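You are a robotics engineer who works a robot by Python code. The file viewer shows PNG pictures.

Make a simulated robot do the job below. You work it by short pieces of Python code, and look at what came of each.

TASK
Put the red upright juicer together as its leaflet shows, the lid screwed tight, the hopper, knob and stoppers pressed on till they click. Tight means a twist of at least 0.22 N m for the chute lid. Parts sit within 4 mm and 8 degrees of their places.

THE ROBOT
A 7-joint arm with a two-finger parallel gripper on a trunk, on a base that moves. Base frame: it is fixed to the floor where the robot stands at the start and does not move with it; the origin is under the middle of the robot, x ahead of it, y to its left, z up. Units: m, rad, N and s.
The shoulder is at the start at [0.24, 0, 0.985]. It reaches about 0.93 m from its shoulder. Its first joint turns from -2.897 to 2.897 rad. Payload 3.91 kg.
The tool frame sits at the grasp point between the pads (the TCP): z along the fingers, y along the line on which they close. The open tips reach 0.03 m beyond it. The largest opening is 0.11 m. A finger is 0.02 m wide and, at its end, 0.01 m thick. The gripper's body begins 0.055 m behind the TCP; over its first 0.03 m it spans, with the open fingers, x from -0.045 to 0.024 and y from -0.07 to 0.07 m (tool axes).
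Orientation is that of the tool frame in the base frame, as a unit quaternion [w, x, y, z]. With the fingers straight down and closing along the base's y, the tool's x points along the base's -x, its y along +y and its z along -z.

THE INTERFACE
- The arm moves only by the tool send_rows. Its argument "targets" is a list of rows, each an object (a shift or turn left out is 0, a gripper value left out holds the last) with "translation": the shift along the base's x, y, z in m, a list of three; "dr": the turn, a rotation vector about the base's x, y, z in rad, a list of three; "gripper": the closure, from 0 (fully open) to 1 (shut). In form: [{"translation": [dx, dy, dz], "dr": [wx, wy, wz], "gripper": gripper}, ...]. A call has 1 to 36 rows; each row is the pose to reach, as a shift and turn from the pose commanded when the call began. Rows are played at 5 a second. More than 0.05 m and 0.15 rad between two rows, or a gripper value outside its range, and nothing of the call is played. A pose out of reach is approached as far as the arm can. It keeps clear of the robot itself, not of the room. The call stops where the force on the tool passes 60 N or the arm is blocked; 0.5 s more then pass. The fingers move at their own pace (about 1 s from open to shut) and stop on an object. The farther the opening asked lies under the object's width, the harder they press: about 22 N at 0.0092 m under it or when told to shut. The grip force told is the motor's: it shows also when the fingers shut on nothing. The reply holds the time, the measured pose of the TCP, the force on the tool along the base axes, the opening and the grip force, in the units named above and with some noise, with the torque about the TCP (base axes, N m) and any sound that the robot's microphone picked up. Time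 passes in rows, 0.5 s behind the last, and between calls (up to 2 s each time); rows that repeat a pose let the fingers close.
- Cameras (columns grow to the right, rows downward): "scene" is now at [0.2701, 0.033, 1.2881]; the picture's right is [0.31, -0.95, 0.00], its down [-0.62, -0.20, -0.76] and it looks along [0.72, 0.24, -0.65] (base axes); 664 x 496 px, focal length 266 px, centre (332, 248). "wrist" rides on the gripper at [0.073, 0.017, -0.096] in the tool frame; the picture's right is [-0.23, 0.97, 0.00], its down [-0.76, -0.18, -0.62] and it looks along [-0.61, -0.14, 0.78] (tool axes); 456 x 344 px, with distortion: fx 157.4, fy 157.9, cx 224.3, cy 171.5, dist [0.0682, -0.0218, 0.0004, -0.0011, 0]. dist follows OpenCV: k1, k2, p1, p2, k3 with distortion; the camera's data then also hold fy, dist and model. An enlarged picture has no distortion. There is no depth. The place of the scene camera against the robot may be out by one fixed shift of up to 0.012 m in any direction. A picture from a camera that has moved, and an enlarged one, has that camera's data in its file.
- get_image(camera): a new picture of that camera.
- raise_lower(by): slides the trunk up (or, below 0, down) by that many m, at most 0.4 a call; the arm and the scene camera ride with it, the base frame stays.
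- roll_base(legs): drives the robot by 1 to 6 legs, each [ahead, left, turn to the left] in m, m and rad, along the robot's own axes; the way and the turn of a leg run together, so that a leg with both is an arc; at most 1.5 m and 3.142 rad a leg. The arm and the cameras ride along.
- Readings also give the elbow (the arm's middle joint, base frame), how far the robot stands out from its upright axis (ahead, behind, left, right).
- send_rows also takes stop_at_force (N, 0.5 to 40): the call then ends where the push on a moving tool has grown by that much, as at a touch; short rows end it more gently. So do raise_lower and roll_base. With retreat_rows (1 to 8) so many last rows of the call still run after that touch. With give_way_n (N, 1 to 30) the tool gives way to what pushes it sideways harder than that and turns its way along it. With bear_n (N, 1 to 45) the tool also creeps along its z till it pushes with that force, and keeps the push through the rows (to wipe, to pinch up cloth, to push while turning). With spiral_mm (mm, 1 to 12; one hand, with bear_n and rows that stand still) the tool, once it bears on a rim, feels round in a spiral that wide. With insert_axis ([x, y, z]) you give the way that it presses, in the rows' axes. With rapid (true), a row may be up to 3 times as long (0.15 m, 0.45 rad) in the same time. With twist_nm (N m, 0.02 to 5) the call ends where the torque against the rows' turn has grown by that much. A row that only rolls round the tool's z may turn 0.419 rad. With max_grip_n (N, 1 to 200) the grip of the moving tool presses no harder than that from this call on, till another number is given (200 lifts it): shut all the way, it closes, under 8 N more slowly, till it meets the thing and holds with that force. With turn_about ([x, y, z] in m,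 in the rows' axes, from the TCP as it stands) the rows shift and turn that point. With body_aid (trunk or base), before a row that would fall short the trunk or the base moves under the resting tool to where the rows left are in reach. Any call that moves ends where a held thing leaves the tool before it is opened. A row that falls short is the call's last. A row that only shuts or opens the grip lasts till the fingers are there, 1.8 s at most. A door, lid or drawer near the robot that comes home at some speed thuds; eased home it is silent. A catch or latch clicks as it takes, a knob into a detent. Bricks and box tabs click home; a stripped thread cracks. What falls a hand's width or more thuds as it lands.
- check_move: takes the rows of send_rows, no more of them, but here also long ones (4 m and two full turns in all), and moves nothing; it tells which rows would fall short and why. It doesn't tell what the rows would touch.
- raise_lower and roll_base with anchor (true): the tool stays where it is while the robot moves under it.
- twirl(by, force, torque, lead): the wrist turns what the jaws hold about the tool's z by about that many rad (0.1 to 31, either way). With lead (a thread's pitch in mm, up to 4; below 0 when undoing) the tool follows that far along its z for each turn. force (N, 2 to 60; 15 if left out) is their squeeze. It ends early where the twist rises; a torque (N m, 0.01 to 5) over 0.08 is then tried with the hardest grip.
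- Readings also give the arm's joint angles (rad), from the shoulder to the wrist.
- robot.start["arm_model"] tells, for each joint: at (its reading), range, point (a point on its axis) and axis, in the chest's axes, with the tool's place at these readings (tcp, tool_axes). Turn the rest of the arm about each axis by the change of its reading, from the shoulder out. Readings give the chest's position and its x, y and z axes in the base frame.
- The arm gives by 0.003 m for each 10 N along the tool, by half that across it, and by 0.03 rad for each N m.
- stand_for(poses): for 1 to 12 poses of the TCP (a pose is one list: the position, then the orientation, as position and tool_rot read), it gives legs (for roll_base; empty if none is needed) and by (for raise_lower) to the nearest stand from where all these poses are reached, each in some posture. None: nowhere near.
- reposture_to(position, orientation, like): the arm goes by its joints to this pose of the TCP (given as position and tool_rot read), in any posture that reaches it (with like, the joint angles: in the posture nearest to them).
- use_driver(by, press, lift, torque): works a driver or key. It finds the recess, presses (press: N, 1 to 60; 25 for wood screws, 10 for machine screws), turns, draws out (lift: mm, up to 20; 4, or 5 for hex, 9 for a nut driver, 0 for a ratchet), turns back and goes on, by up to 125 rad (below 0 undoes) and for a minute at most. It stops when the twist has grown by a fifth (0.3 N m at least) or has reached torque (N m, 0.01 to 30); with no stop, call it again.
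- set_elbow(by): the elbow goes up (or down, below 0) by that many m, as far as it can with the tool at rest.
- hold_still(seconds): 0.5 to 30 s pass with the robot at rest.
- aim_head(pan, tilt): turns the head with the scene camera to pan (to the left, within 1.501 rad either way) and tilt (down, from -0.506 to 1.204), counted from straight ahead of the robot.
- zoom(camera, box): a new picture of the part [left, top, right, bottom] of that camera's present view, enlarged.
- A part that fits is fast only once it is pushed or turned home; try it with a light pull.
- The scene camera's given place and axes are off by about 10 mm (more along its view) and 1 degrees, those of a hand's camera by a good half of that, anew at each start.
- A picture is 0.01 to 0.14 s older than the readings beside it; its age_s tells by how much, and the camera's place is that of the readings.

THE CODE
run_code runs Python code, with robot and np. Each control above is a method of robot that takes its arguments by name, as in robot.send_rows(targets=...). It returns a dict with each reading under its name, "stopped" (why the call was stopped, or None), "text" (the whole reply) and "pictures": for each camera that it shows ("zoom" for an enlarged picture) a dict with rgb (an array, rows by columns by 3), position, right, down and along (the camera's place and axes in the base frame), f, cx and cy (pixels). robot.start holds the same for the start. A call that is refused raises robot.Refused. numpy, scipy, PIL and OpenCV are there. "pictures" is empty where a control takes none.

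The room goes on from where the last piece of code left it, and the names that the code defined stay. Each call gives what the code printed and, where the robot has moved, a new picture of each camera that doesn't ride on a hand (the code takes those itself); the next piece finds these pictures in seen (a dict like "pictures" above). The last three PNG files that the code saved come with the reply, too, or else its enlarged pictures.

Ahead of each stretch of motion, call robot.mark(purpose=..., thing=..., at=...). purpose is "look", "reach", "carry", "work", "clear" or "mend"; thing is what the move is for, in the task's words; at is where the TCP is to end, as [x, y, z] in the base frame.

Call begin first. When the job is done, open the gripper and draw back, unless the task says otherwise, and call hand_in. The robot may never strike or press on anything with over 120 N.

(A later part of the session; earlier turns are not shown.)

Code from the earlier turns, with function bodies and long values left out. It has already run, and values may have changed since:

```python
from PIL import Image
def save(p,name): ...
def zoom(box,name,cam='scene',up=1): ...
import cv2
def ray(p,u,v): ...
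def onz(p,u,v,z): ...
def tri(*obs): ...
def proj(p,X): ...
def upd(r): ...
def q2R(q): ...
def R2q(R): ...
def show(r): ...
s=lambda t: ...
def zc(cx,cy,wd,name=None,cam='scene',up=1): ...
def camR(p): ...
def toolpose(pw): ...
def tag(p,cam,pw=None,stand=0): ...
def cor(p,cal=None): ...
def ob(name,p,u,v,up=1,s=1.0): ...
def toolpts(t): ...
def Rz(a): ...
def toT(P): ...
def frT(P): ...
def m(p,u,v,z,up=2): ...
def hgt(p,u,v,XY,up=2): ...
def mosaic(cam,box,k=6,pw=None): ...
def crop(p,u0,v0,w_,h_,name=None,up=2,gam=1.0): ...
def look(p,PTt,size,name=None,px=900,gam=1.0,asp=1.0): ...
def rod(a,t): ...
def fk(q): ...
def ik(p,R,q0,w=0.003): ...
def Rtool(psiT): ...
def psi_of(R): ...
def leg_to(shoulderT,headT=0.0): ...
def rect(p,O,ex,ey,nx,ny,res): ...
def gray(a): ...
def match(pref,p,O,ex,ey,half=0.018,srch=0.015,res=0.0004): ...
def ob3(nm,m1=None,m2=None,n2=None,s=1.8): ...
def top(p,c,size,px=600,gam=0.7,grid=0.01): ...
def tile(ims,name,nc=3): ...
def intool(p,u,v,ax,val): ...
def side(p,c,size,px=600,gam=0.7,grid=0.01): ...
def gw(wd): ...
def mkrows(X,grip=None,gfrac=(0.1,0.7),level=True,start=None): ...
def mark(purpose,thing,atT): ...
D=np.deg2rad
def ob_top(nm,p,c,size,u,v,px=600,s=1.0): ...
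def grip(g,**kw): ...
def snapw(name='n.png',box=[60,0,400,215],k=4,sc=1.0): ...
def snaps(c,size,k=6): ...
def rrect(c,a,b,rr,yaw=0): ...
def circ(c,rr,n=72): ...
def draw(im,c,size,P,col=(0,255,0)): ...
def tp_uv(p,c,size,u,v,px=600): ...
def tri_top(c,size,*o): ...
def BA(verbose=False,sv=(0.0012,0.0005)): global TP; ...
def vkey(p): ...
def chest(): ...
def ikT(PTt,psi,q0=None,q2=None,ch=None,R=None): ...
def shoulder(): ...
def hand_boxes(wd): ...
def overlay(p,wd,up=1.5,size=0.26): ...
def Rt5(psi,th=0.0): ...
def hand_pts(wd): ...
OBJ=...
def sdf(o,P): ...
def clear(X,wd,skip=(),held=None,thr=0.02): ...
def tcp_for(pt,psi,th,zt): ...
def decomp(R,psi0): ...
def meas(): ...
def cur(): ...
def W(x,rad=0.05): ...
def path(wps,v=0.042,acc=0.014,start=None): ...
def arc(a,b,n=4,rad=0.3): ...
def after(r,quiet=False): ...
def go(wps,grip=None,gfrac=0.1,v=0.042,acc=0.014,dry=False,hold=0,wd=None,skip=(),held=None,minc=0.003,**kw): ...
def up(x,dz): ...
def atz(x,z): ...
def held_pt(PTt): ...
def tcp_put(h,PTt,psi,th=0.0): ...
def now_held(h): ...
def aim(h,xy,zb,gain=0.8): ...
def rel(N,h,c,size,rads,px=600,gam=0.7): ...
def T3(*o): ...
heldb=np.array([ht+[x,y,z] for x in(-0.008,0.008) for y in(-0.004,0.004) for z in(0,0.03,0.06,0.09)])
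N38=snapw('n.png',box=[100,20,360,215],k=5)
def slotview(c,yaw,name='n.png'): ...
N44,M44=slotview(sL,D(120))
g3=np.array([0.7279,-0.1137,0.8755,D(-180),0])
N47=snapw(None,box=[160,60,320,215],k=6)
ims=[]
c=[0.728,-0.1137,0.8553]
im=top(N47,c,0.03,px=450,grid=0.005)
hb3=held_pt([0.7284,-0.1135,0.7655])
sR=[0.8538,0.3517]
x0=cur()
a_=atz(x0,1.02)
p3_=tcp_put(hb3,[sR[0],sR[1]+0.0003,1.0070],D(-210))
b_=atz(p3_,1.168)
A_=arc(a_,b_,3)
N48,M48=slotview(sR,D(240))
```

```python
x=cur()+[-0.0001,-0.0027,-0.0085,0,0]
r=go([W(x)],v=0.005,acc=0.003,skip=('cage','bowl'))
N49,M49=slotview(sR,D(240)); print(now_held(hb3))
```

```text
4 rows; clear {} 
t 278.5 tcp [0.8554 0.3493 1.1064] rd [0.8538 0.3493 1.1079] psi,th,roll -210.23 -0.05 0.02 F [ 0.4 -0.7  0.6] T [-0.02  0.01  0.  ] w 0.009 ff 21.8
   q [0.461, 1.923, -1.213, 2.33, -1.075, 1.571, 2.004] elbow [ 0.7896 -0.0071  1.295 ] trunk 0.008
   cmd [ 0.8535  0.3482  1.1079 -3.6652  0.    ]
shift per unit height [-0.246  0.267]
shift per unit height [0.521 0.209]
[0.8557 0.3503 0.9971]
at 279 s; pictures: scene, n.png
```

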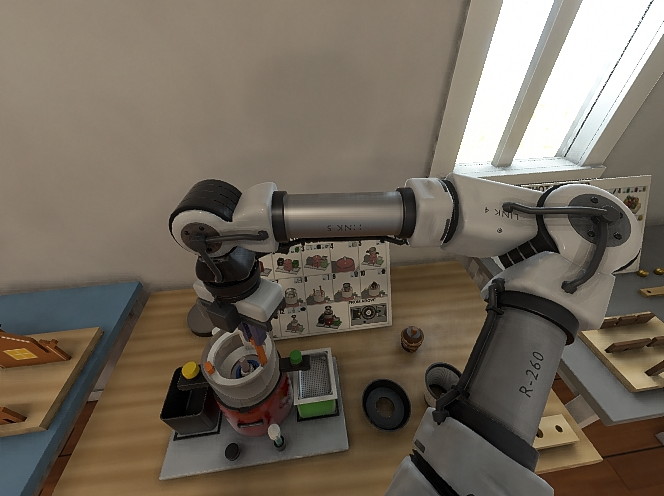

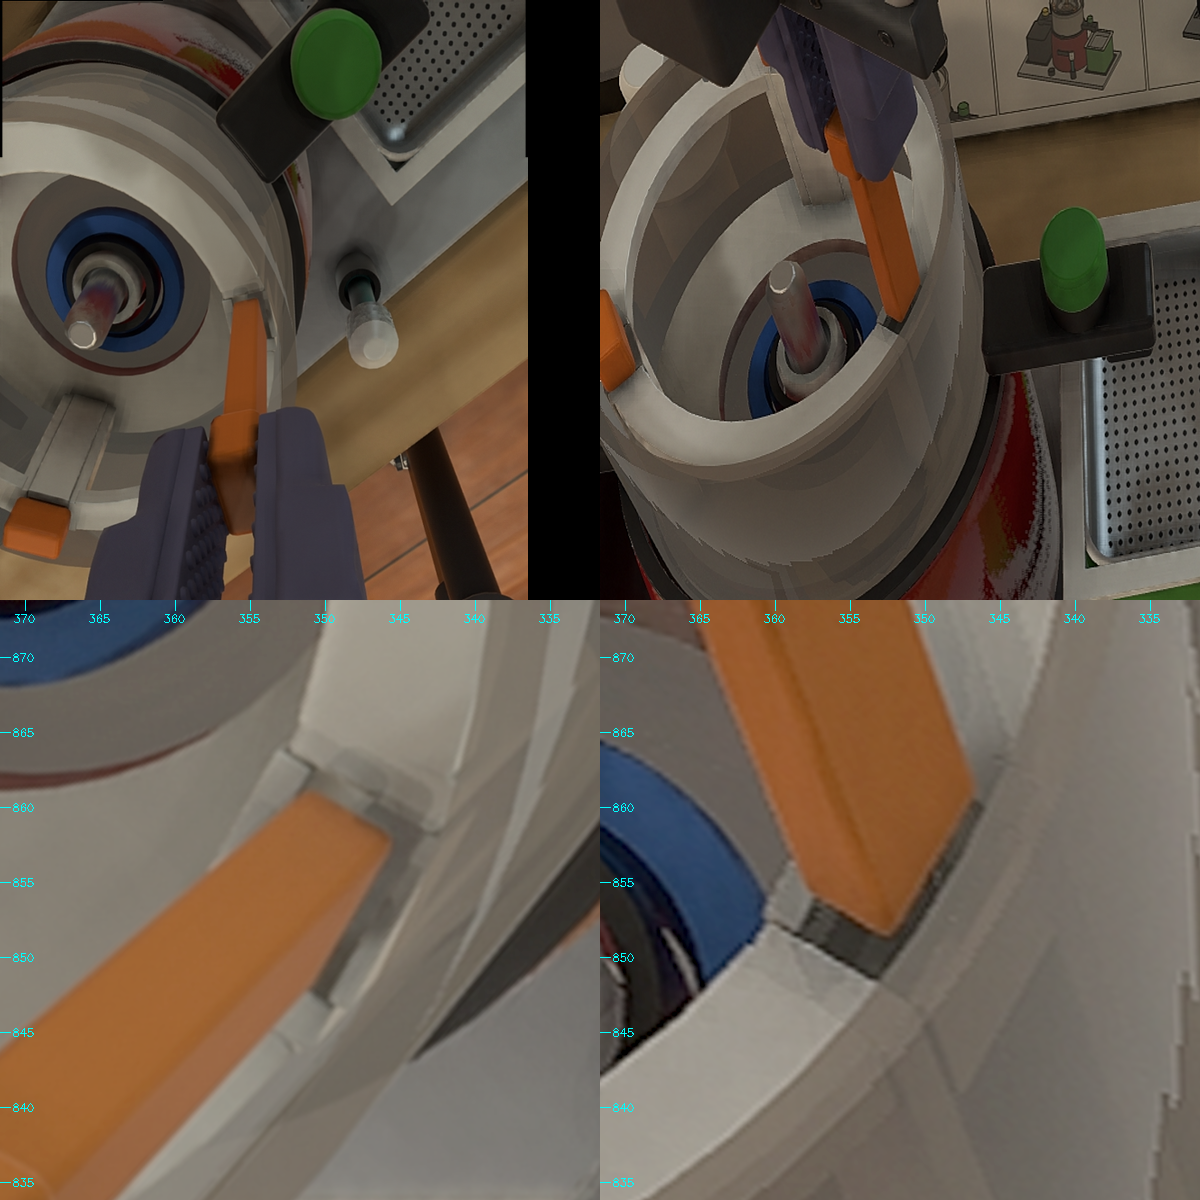

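```python
x=cur()+[-0.0007,0.0,-0.001,0,0]
r=go([W(x,0.0005),W(atz(x,1.0355))],v=0.005,acc=0.0012,skip=('cage','bowl'),stop_at_force=3)
N50=snapw('n.png',box=[140,40,320,215],k=5)
M50=snaps([0.86,0.37,1.0],0.10)
Image.fromarray(M50['rgb']).save('s.png')
```

```text
20 rows; clear {} 
t 282.7 tcp [0.8533 0.3475 1.0365] rd [0.853  0.3472 1.0359] psi,th,roll -210.21 -0.01 -0.23 F [ 0.2  0.4 -0.3] T [ 0.01 -0.   -0.02] w 0.009 ff 21.6
   q [0.442, 1.855, -1.403, 2.41, -1.258, 1.466, 2.047] elbow [ 0.8012 -0.0074  1.2644] trunk 0.008
   cmd [ 0.8528  0.3482  1.0355 -3.6652  0.    ]
at 283 s; pictures: scene, n.png, s.png
```

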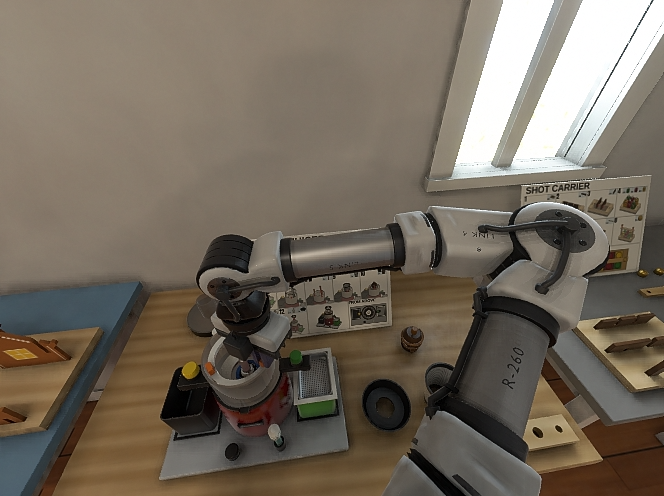

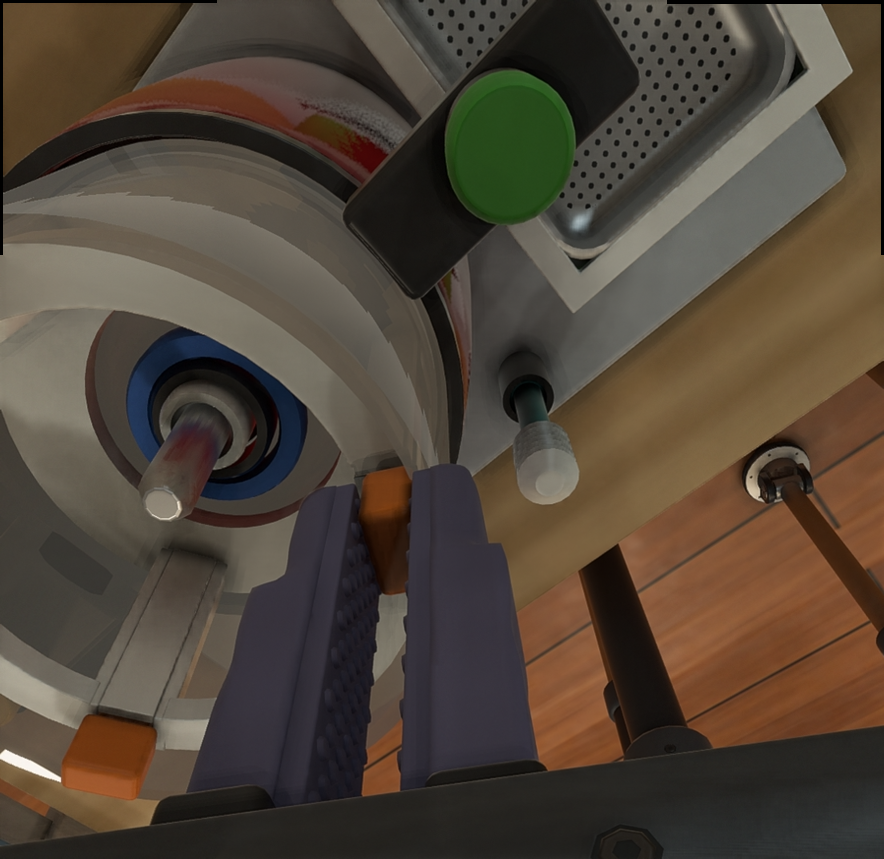

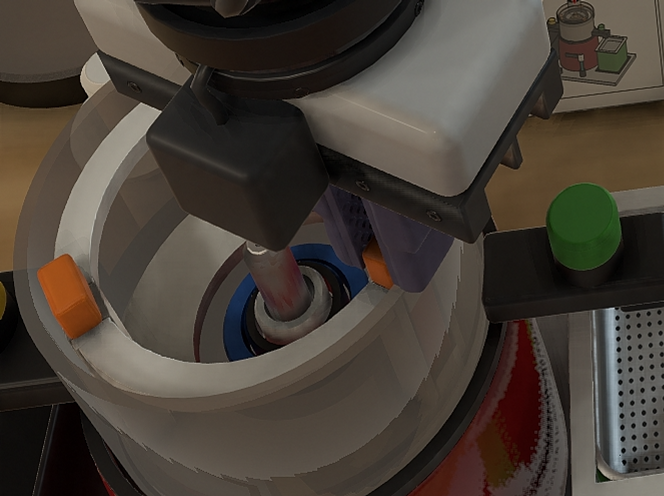

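```python
mark('clear','wiper blade 3',up(cur(),0.05))
r=grip(gw(0.026))
OBJ['w3']=('box',0.8538,0.3513,0.005,0.009,0.99,1.0095,D(240))
c=[0.827,-0.029,0.82]
ims=[]
for nm in ['M1','M2','M10','M11','M32','N42']:
    p_=globals()[nm]
    try:
        im=side(p_,c,0.16,px=450); cv2.putText(im,nm,(380,440),0,0.6,(255,255,255),1); ims.append(im)
        print(nm,toT(cor(p_)['position']),p_['rgb'].shape,p_['f'])
    except Exception as e: print(nm,e)
tile(ims,'t.png',3)
```

```text
t 283.5 tcp [0.8533 0.3475 1.0365] rd [0.853  0.3472 1.0358] psi,th,roll -210.20 -0.01 -0.23 F [-0.3  0.1 -0.8] T [-0.02  0.02  0.  ] w 0.0262 ff 0.0
   q [0.442, 1.855, -1.403, 2.41, -1.258, 1.466, 2.047] elbow [ 0.8012 -0.0074  1.2644] trunk 0.008
   >> mean force: [0.19, 0.28, 0.02]
M1 [ 0.2752 -0.0258  1.2953] (1291, 2701, 3) 1599.0
M2 [0.6204 0.4288 1.4144] (1626, 2965, 3) 1599.0
M10 [0.5975 0.1324 1.4184] (1626, 3265, 3) 1599.0
M11 [0.6047 0.1093 1.4185] (1476, 3361, 3) 1599.0
M32 [0.605  0.2518 1.4699] (1416, 2521, 3) 1599.0
N42 [ 0.7985 -0.0921  1.0115] (832, 1316, 3) 629.6
at 284 s; pictures: scene, t.png
```

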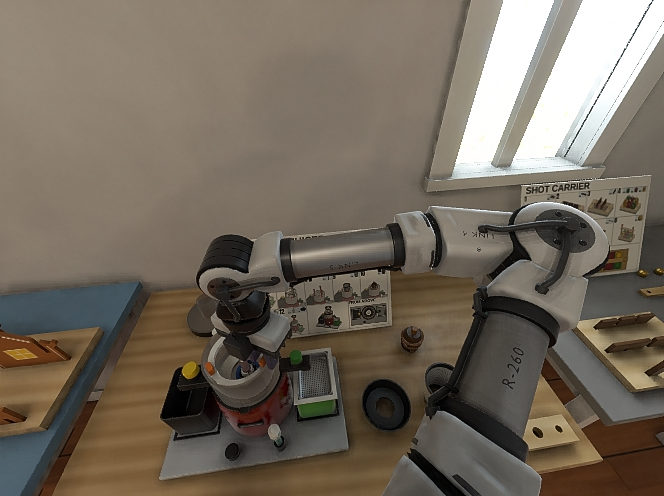

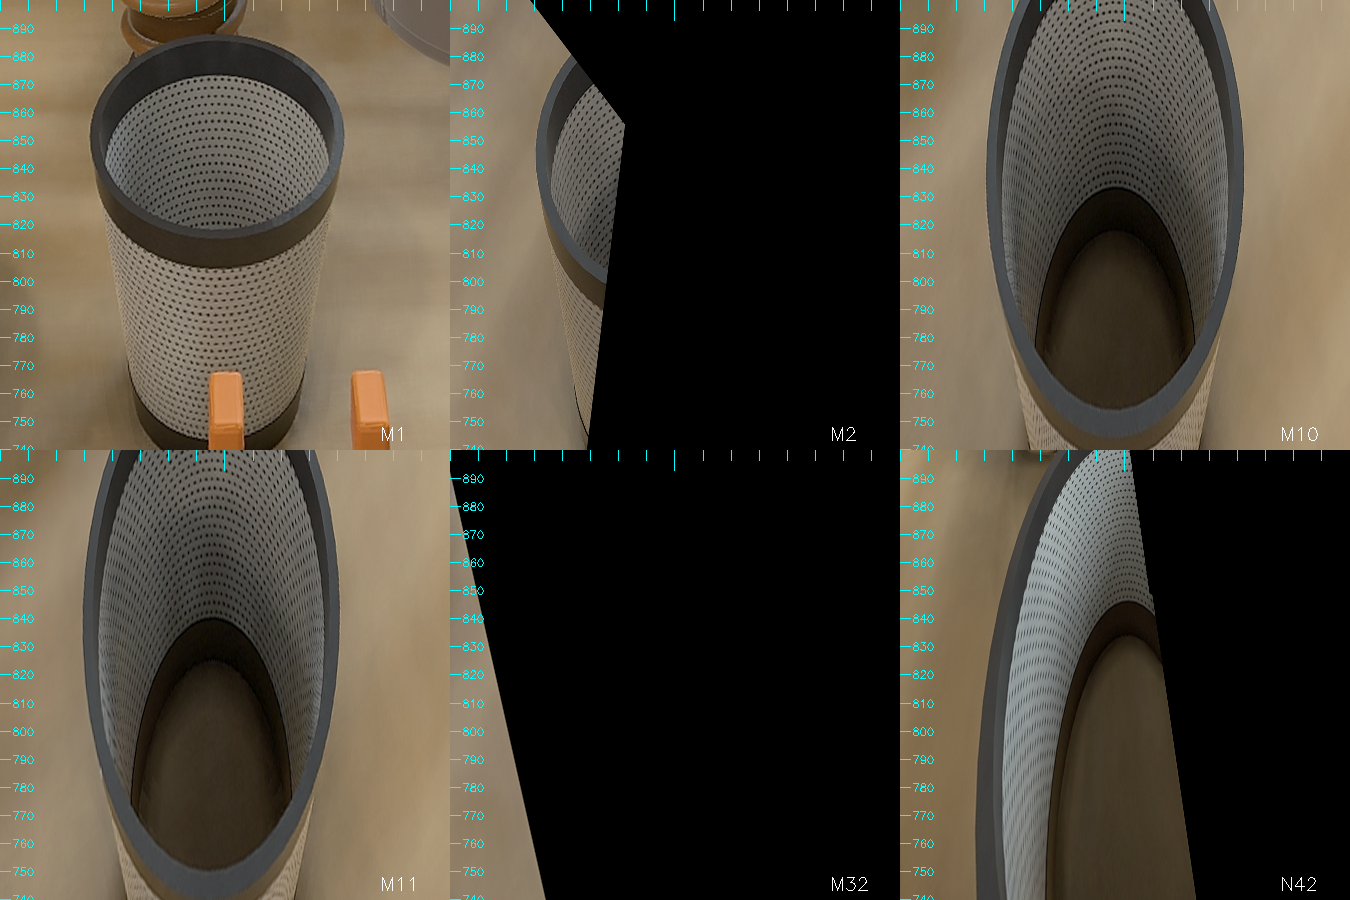

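```python
cBk=[0.8245,-0.0265]
ims=[]
for nm in ['M1','M10','N42']:
    p_=globals()[nm]
    ims+=rel(p_,None,cBk+[0],0.11,[(0.849,cBk,[0.045,0.041]),(0.7594,cBk,[0.033,0.029])],px=480)
tile([ims[i] for i in (0,2,4,1,3,5)],'t.png',3)
```

```text
at 284 s; pictures: t.png
```

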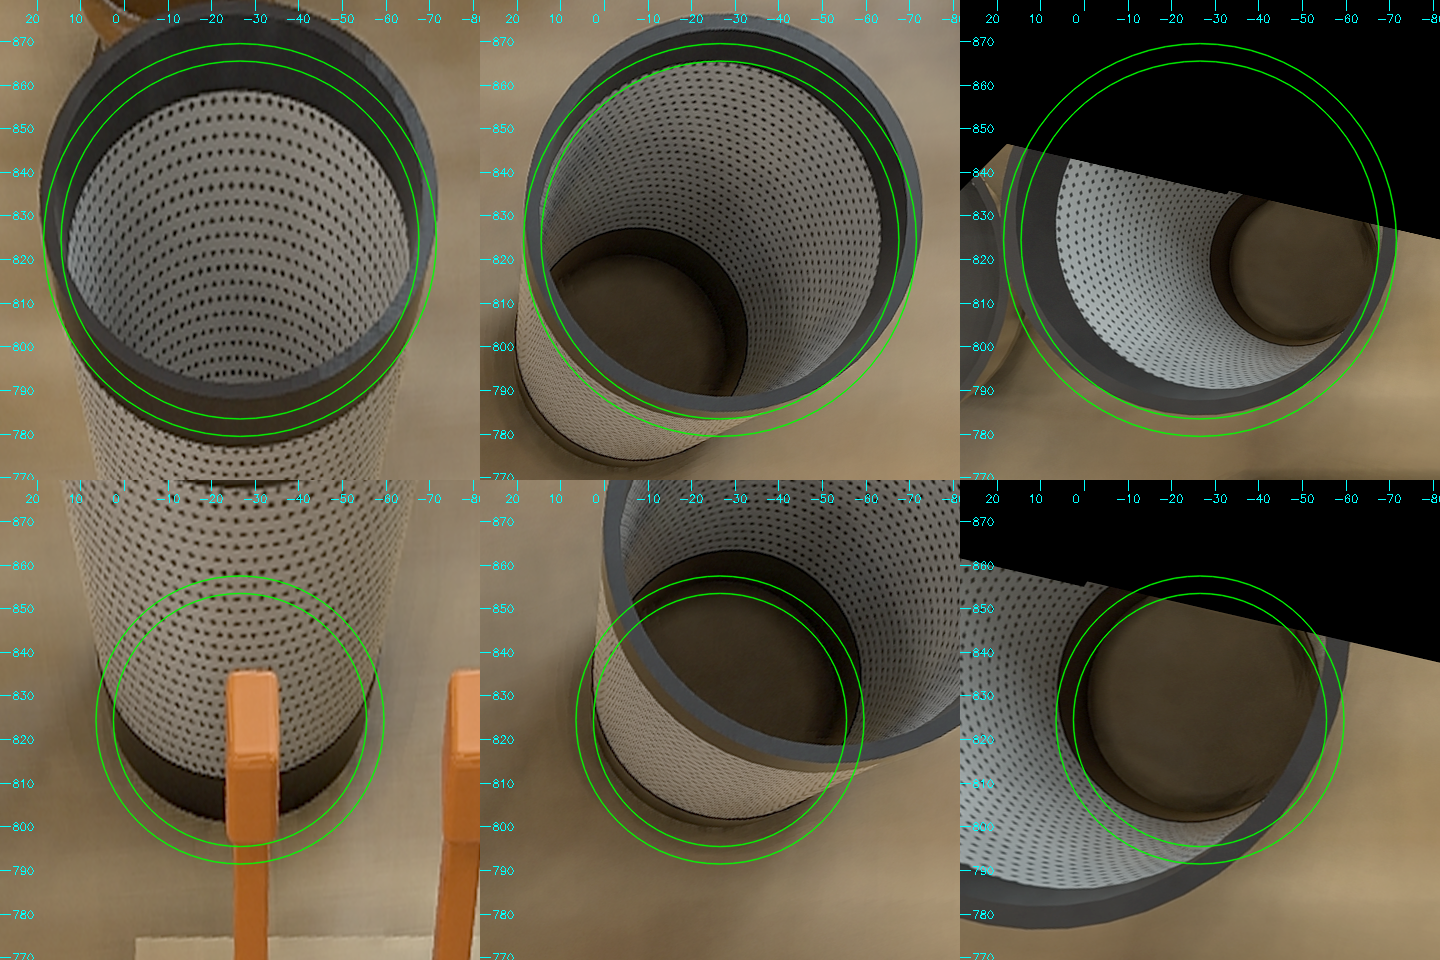

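```python
cBk=[0.829,-0.0268]
OBJ['basket']=('cyl',0.829,-0.0268,0.045,0.7594,0.8526)
gB_=np.array([0.829,-0.0268,0.8526+0.021,D(-180),0])
x0=cur(); a_=atz(x0,1.09); b_=atz(gB_,1.0)
A_=arc(a_,b_,2)
for w_,z_ in zip(A_,[1.085,1.04]): w_[2]=z_
mark('reach','strainer basket',gB_)
r=go([W(a_,0.03)]+A_+[W(b_,0.06),W(atz(gB_,0.905))],grip=0.0,gfrac=0.3,skip=('w3','bowl','cage'),wd=0.11)
N51=snapw('n.png',box=[60,0,400,260],k=4)
M51=snaps([0.88,0.3987,0.98],0.16); Image.fromarray(M51['rgb']).save('s.png')
ims=rel(N51,None,cBk+[0],0.11,[(0.8526,cBk,[0.045,0.0415]),(0.7594,cBk,[0.029,0.0258])],px=660)
tile(ims,'t.png',2)
```

```text
16 rows; clear {} 
t 287.2 tcp [ 0.8296 -0.0283  0.9048] rd [ 0.8293 -0.0277  0.9048] psi,th,roll -180.09 0.18 0.18 F [-0.1  0.2  0.6] T [-0.    0.03 -0.02] w 0.1096 ff 0.0
   q [1.443, 1.461, -1.658, 2.224, -1.712, 1.573, 0.33] elbow [ 0.4802 -0.1102  1.1137] trunk 0.008
   cmd [ 0.829  -0.0268  0.905  -3.1416  0.    ]
at 287 s; pictures: scene, n.png, s.png, t.png
```

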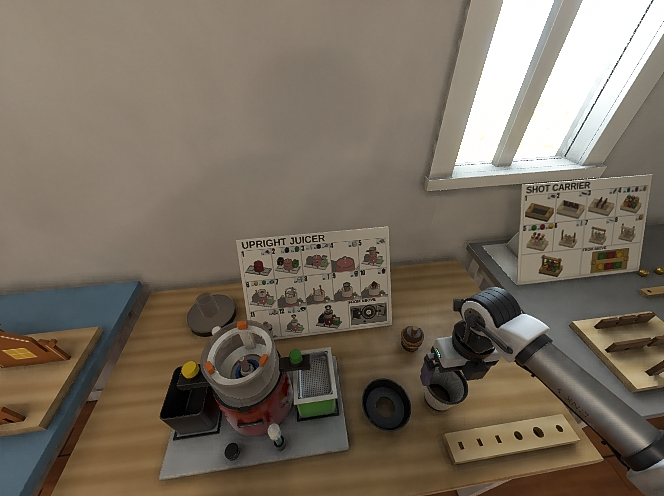

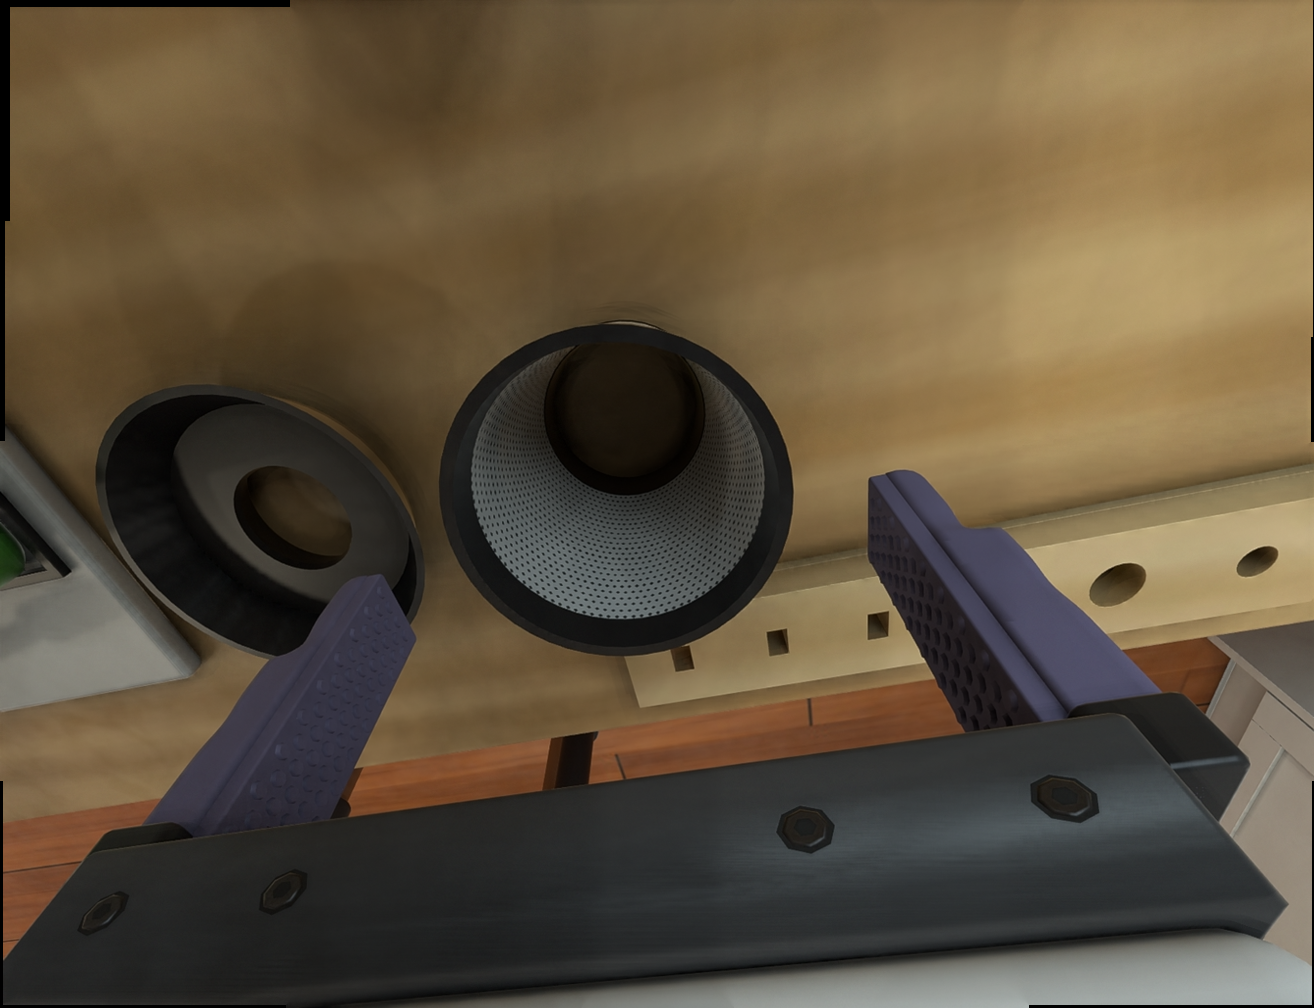

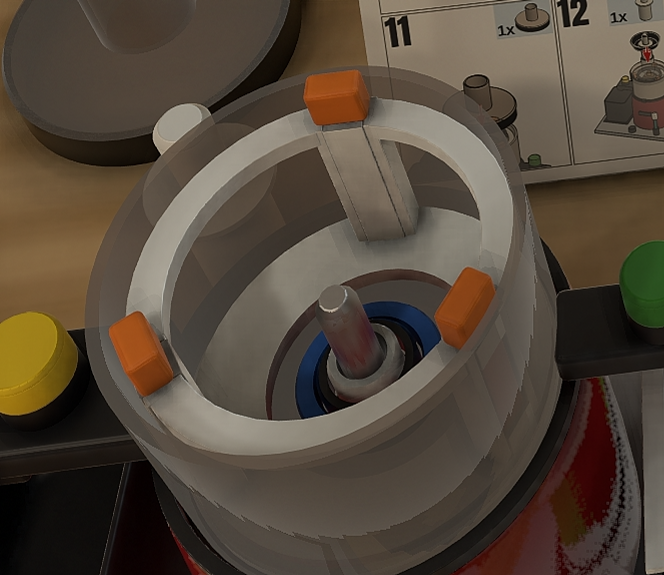

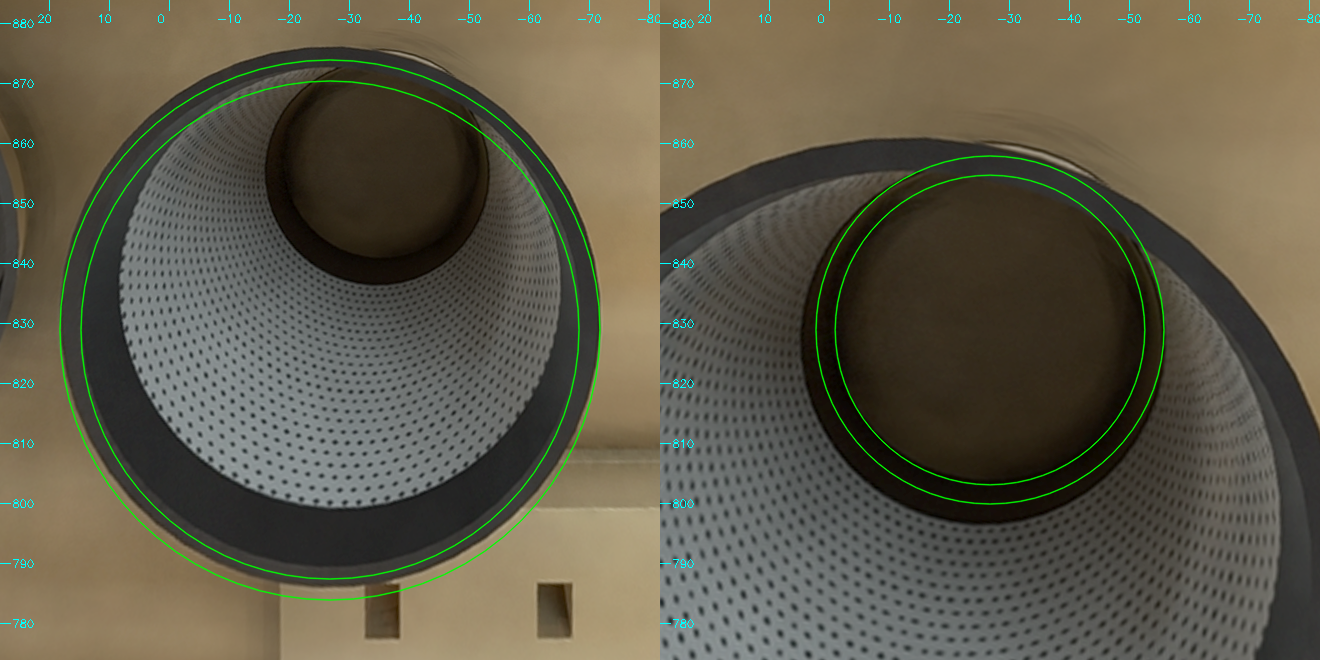

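```python
gB_=np.array([0.8298,-0.0260,0.8728,D(-180),0])
r=go([W(atz(gB_,0.89),0.01),W(gB_)],v=0.012,acc=0.006,skip=('basket',))
r=grip(gw(0.078))
N52=snapw('n.png',box=[100,20,360,230],k=4)
M52=snaps([0.83,-0.0268,0.83],0.16); Image.fromarray(M52['rgb']).save('s.png')
cBk=[0.830,-0.0268]
ims=rel(N52,None,cBk+[0],0.11,[(0.851,cBk,[0.045,0.0415]),(0.7594,cBk,[0.029,0.0258])],px=660)
tile(ims,'t.png',2)
```

```text
5 rows; clear {} 
t 288.5 tcp [ 0.8293 -0.0264  0.8727] rd [ 0.8292 -0.0266  0.8711] psi,th,roll -180.04 0.13 0.18 F [ 1.2  0.8 -0.2] T [0.03 0.04 0.  ] w 0.1096 ff 0.1
   q [1.44, 1.428, -1.735, 2.211, -1.785, 1.531, 0.332] elbow [ 0.4786 -0.1104  1.1   ] trunk 0.008
   cmd [ 0.8298 -0.026   0.8728 -3.1416  0.    ]
t 289.2 tcp [ 0.8294 -0.0264  0.8726] rd [ 0.8293 -0.0266  0.871 ] psi,th,roll -180.04 0.13 0.14 F [-0.5  1.2 -0.1] T [ 0.03 -0.01  0.02] w 0.0898 ff 22.0
   q [1.44, 1.428, -1.735, 2.211, -1.784, 1.531, 0.332] elbow [ 0.4786 -0.1104  1.1   ] trunk 0.008
   >> mean force: [0.32, -0.12, -0.24]
at 289 s; pictures: scene, n.png, s.png, t.png
```

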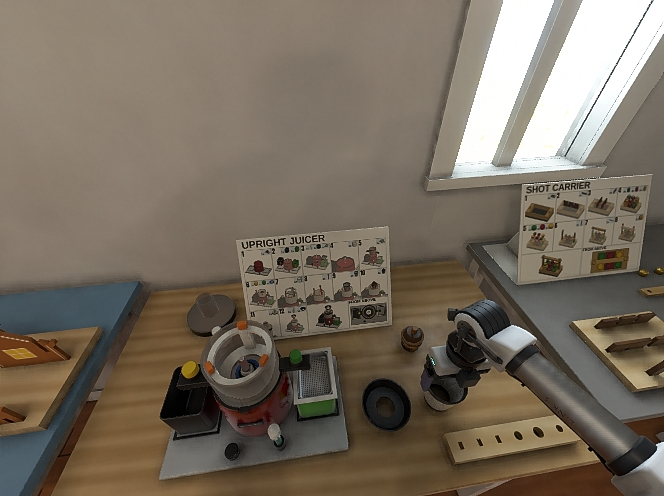

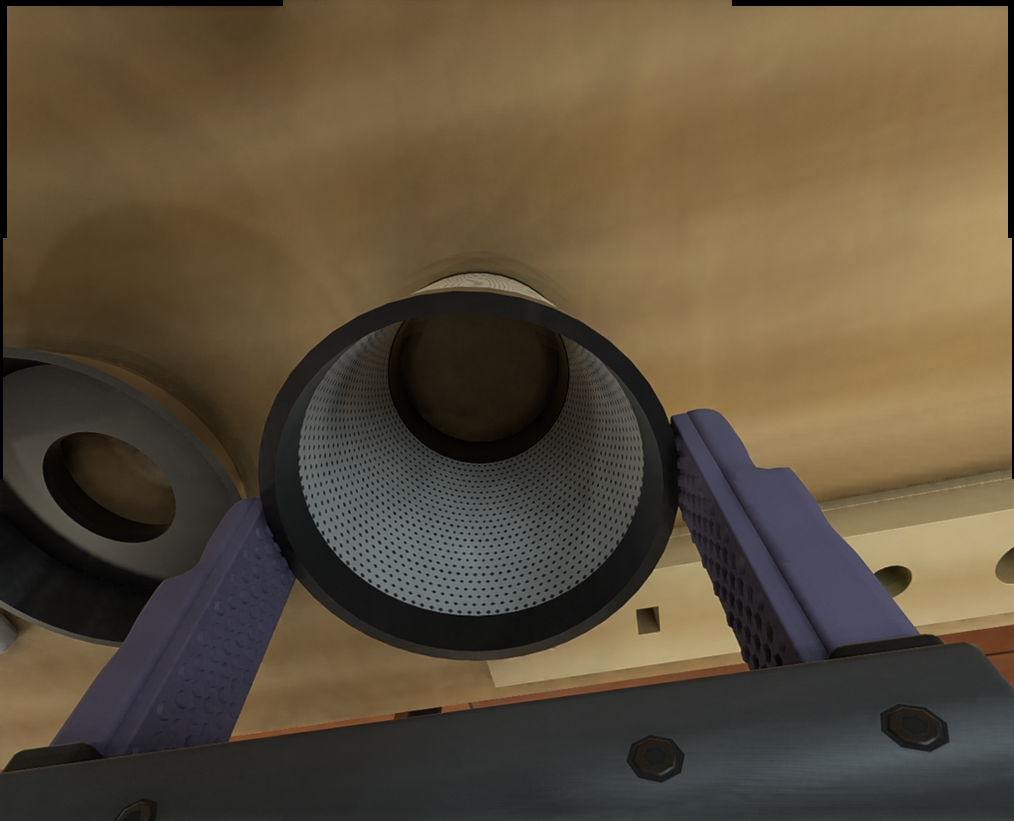

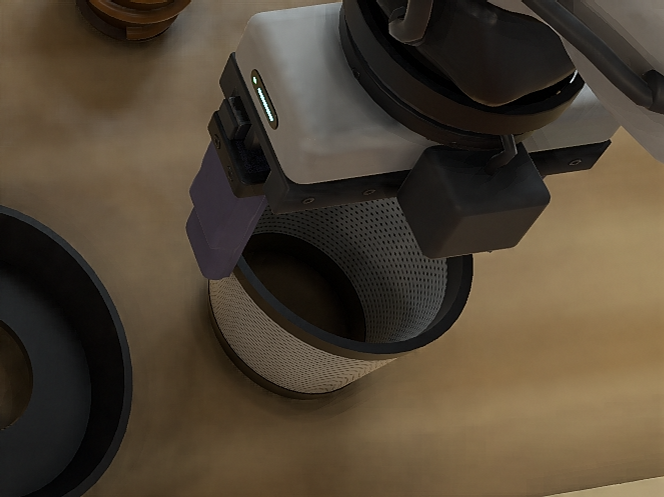

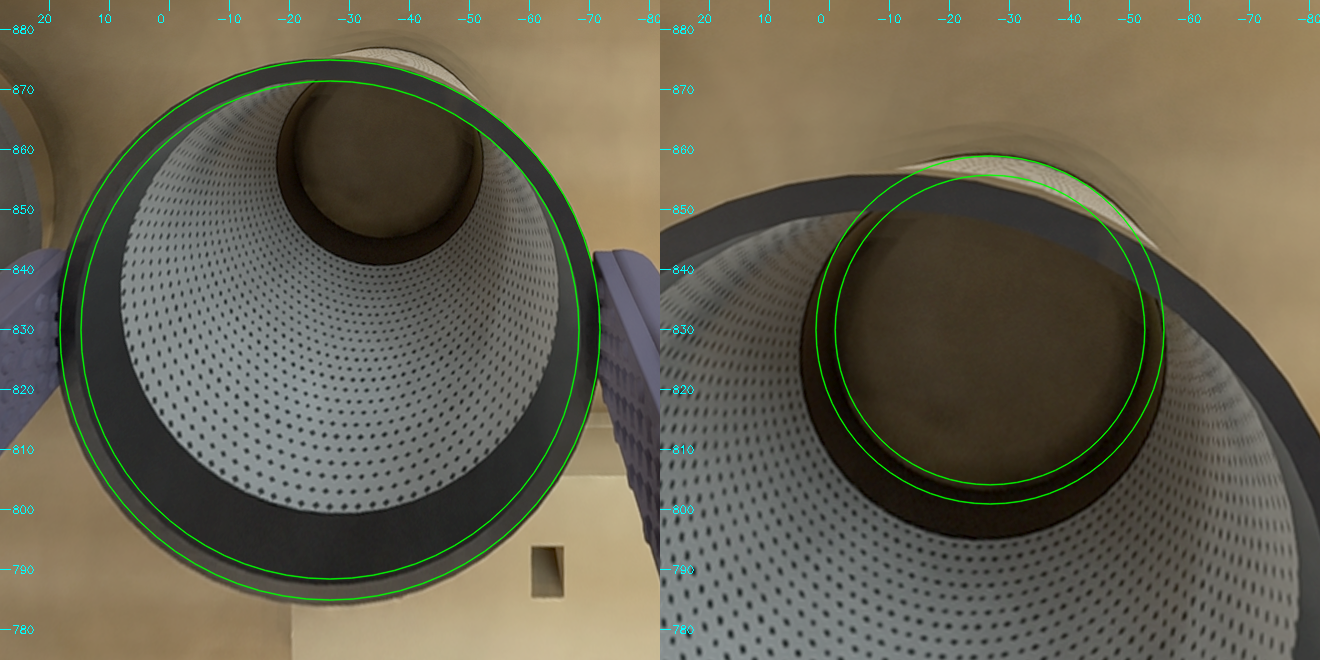

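```python
hk_=held_pt([0.8297,-0.0266,0.7594]); print(hk_)
ims=[]
cc=[0.880,0.399]
for p_ in (N38,N44,N48):
    ims+=rel(p_,None,cc+[0],0.09,[(0.9235,cc,[0.024,0.015]),(0.972,cc,[0.00675])],px=450)
tile([ims[i] for i in (0,2,4,1,3,5)],'t.png',3)
```

```text
[ 0.0006 -0.0001  0.1132]
at 289 s; pictures: t.png
```

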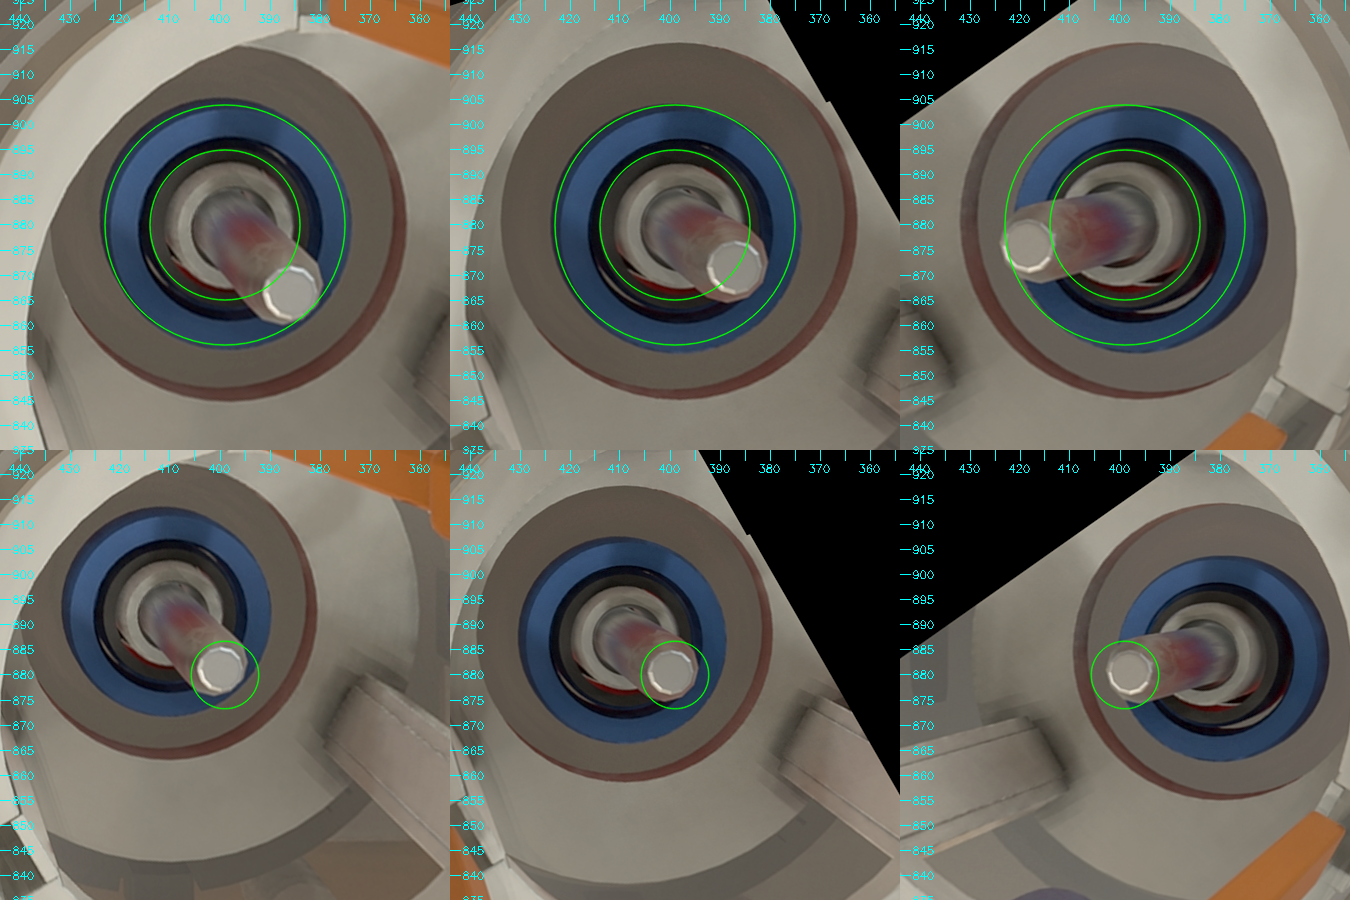

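```python
OBJ.pop('basket',None)
heldk=np.vstack([circ([0.0006,0,0.1132-h_],0.029+0.016*h_/0.092,36) for h_ in (0,0.03,0.06,0.092)])
pk=tcp_put(hk_,[0.8797,0.3982,0.935],D(-180)); print(pk)
x0=cur(); a_=atz(x0,1.03); b_=atz(pk,1.175)
A_=arc(a_,b_,2)
for w_,z_ in zip(A_,[1.13,1.175]): w_[2]=z_
mark('carry','strainer basket into the cage',atz(pk,1.0267))
X=go([W(a_,0.07)]+A_+[W(b_,0.022),W(pk)],held=heldk,acc=0.010,v=0.036,dry=True)
print(np.round(X[::2,:3],3))
```

```text
[ 0.8791  0.3981  1.0482 -3.1416  0.    ]
25 rows; clear {'cage': (7.0, 'held', 24), 'w3': (9.1, 'held', 22), 'w2': (10.0, 'held', 22), 'table': (10.1, 'held', 0), 'w1': (10.5, 'held', 22), 'bowl': (14.8, 'finger', 24), 'motor2': (17.5, 'held', 24)} 
[[ 0.83  -0.026  0.883]
 [ 0.83  -0.026  0.932]
 [ 0.833 -0.021  1.002]
 [ 0.853  0.014  1.059]
 [ 0.882  0.066  1.098]
 [ 0.904  0.125  1.131]
 [ 0.916  0.19   1.155]
 [ 0.915  0.259  1.17 ]
 [ 0.901  0.329  1.175]
 [ 0.88   0.394  1.168]
 [ 0.879  0.398  1.101]
 [ 0.879  0.398  1.06 ]
 [ 0.879  0.398  1.048]]
at 289 s; pictures: scene
```

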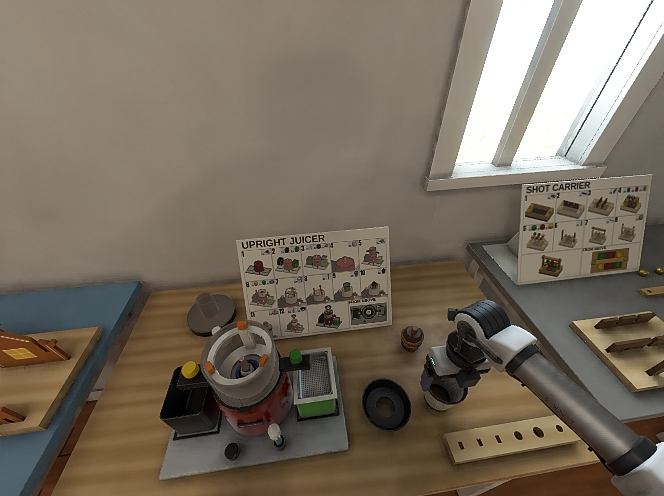

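```python
r=go([W(a_,0.07)]+A_+[W(b_,0.022),W(atz(pk,1.10))],held=heldk,acc=0.010,v=0.038)
N53=snapw('n.png',box=[100,20,360,230],k=4)
M53=snaps([0.88,0.398,1.02],0.18); Image.fromarray(M53['rgb']).save('s.png')
f_=now_held(hk_); print(f_)
ims=rel(N53,None,list(f_),0.11,[(f_[2]+0.0922,f_,[0.045,0.0415]),(f_[2],f_,[0.029,0.0265])],px=660)
tile(ims,'t.png',2)
```

```text
23 rows; clear {'table': (9.9, 'held', 0), 'w3': (16.0, 'held', 22), 'w2': (16.9, 'held', 22), 'cage': (17.2, 'held', 21), 'w1': (17.4, 'held', 22)} 
t 294.2 tcp [0.8811 0.3984 1.1002] rd [0.8816 0.3986 1.0999] psi,th,roll -180.00 0.15 0.01 F [ 0.3  0.6 -0.5] T [ 0.02 -0.01 -0.02] w 0.0898 ff 21.9
   q [0.262, 1.888, -1.29, 2.204, -1.148, 1.6, 1.538] elbow [0.8363 0.0423 1.2827] trunk 0.008
   cmd [ 0.8791  0.3981  1.1    -3.1416  0.    ]
[0.8814 0.3984 0.987 ]
at 294 s; pictures: scene, n.png, s.png, t.png
```

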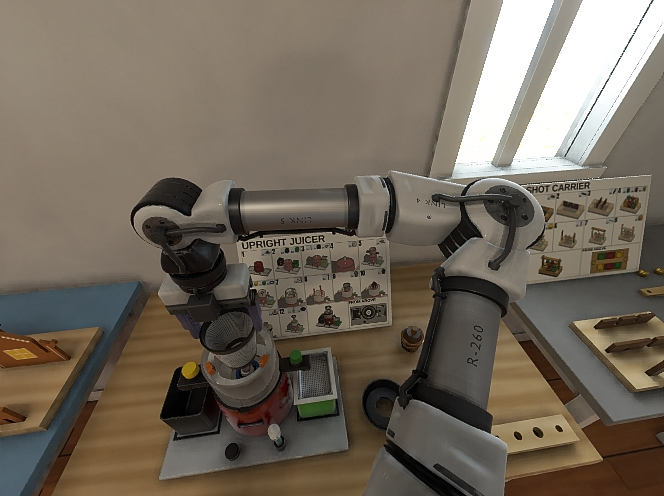

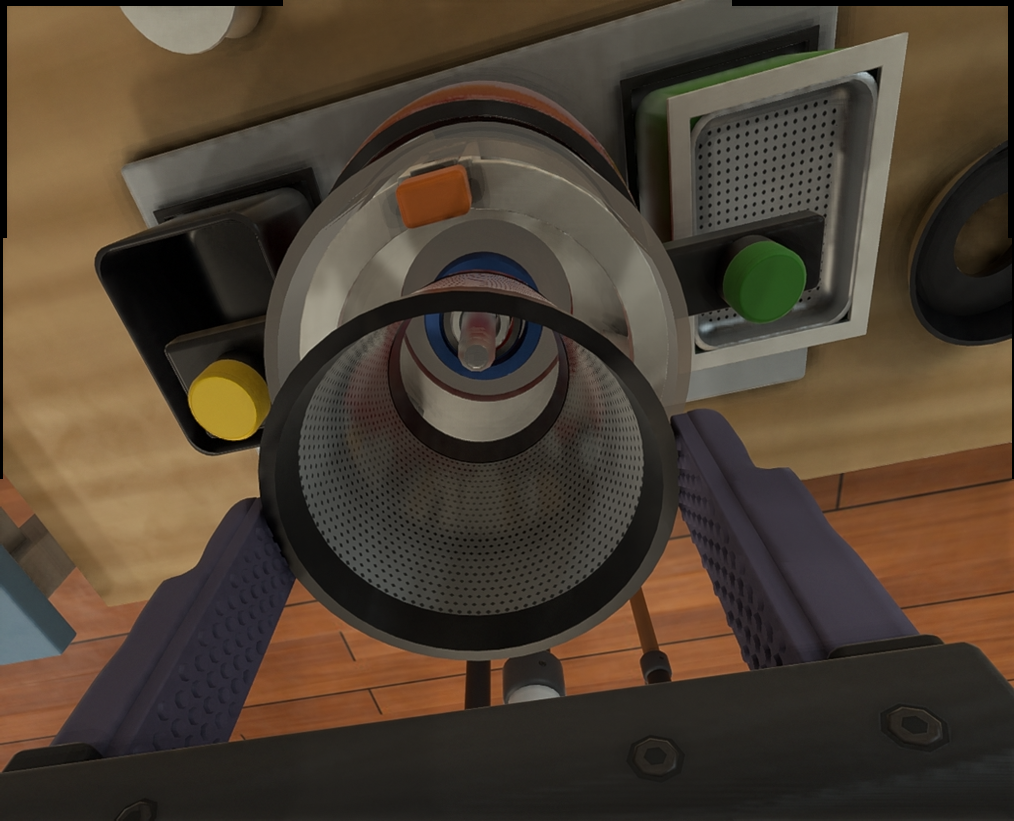

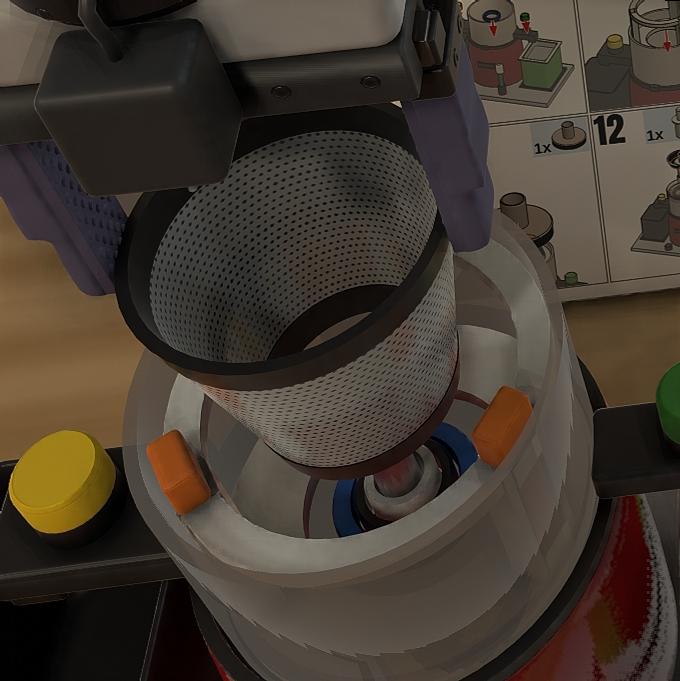

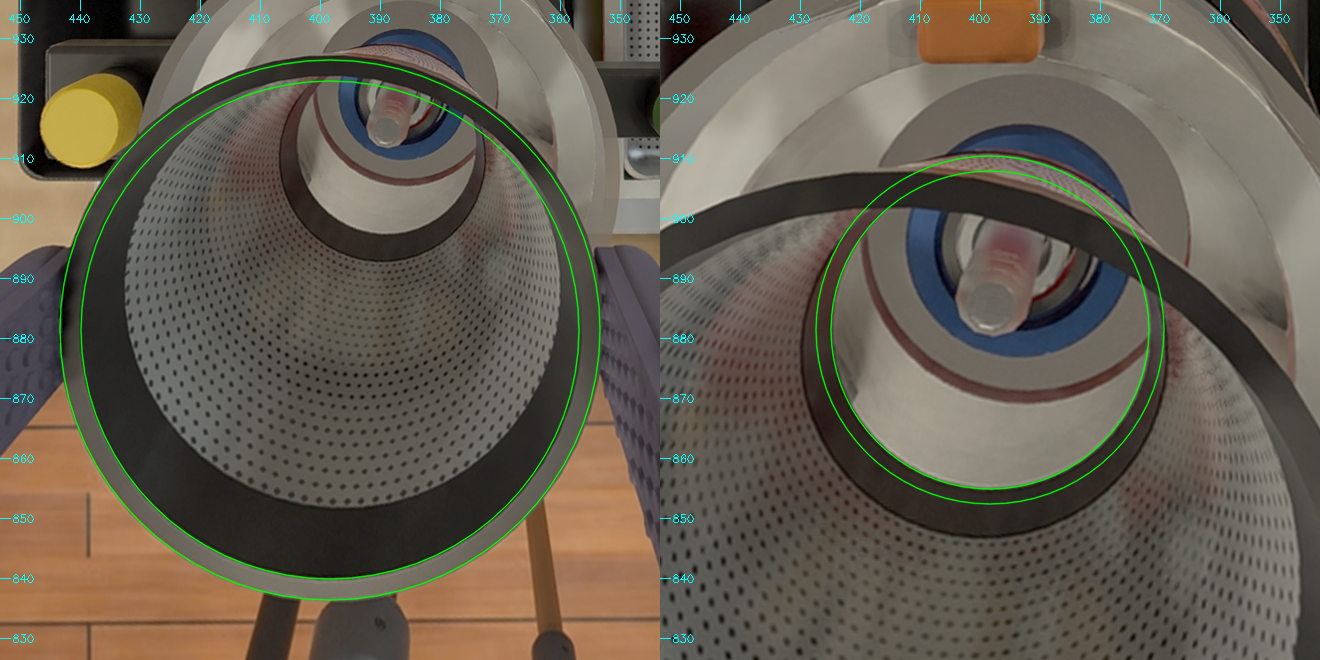

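```python
im0=rel(N53,None,[0.8797,0.3982,0],0.08,[(0.9235,[0.8797,0.3982],[0.0248])],px=600)
x=atz(cur(),0.9285+0.1132)+[-0.0008,-0.0002,0,0,0]
r=go([W(atz(x,1.07),0.01),W(x)],held=heldk,v=0.014,acc=0.006,minc=0.002,skip=('motor2',))
N54=snapw('n.png',box=[100,20,360,230],k=4)
f_=now_held(hk_); print(f_)
ims=rel(N54,None,list(f_),0.08,[(0.9235,f_,[0.0248]),(f_[2],f_,[0.0265])],px=600)
tile(im0+ims,'t.png',3)
```

```text
7 rows; clear {'w3': (5.1, 'finger', 6), 'w2': (5.6, 'finger', 6), 'cage': (6.0, 'held', 5), 'bowl': (8.5, 'finger', 6), 'w1': (11.3, 'held', 3), 'shaft': (19.8, 'held', 3)} 
t 295.9 tcp [0.8784 0.3988 1.0416] rd [0.8782 0.3987 1.0415] psi,th,roll -180.03 0.09 0.12 F [-0.4 -0.5 -0.6] T [-0.   -0.01 -0.01] w 0.0898 ff 22.2
   q [0.257, 1.836, -1.426, 2.274, -1.272, 1.51, 1.571] elbow [0.8435 0.0389 1.2606] trunk 0.008
   cmd [ 0.8783  0.3979  1.0417 -3.1416  0.    ]
[0.8788 0.3987 0.9284]
at 296 s; pictures: scene, n.png, t.png
```

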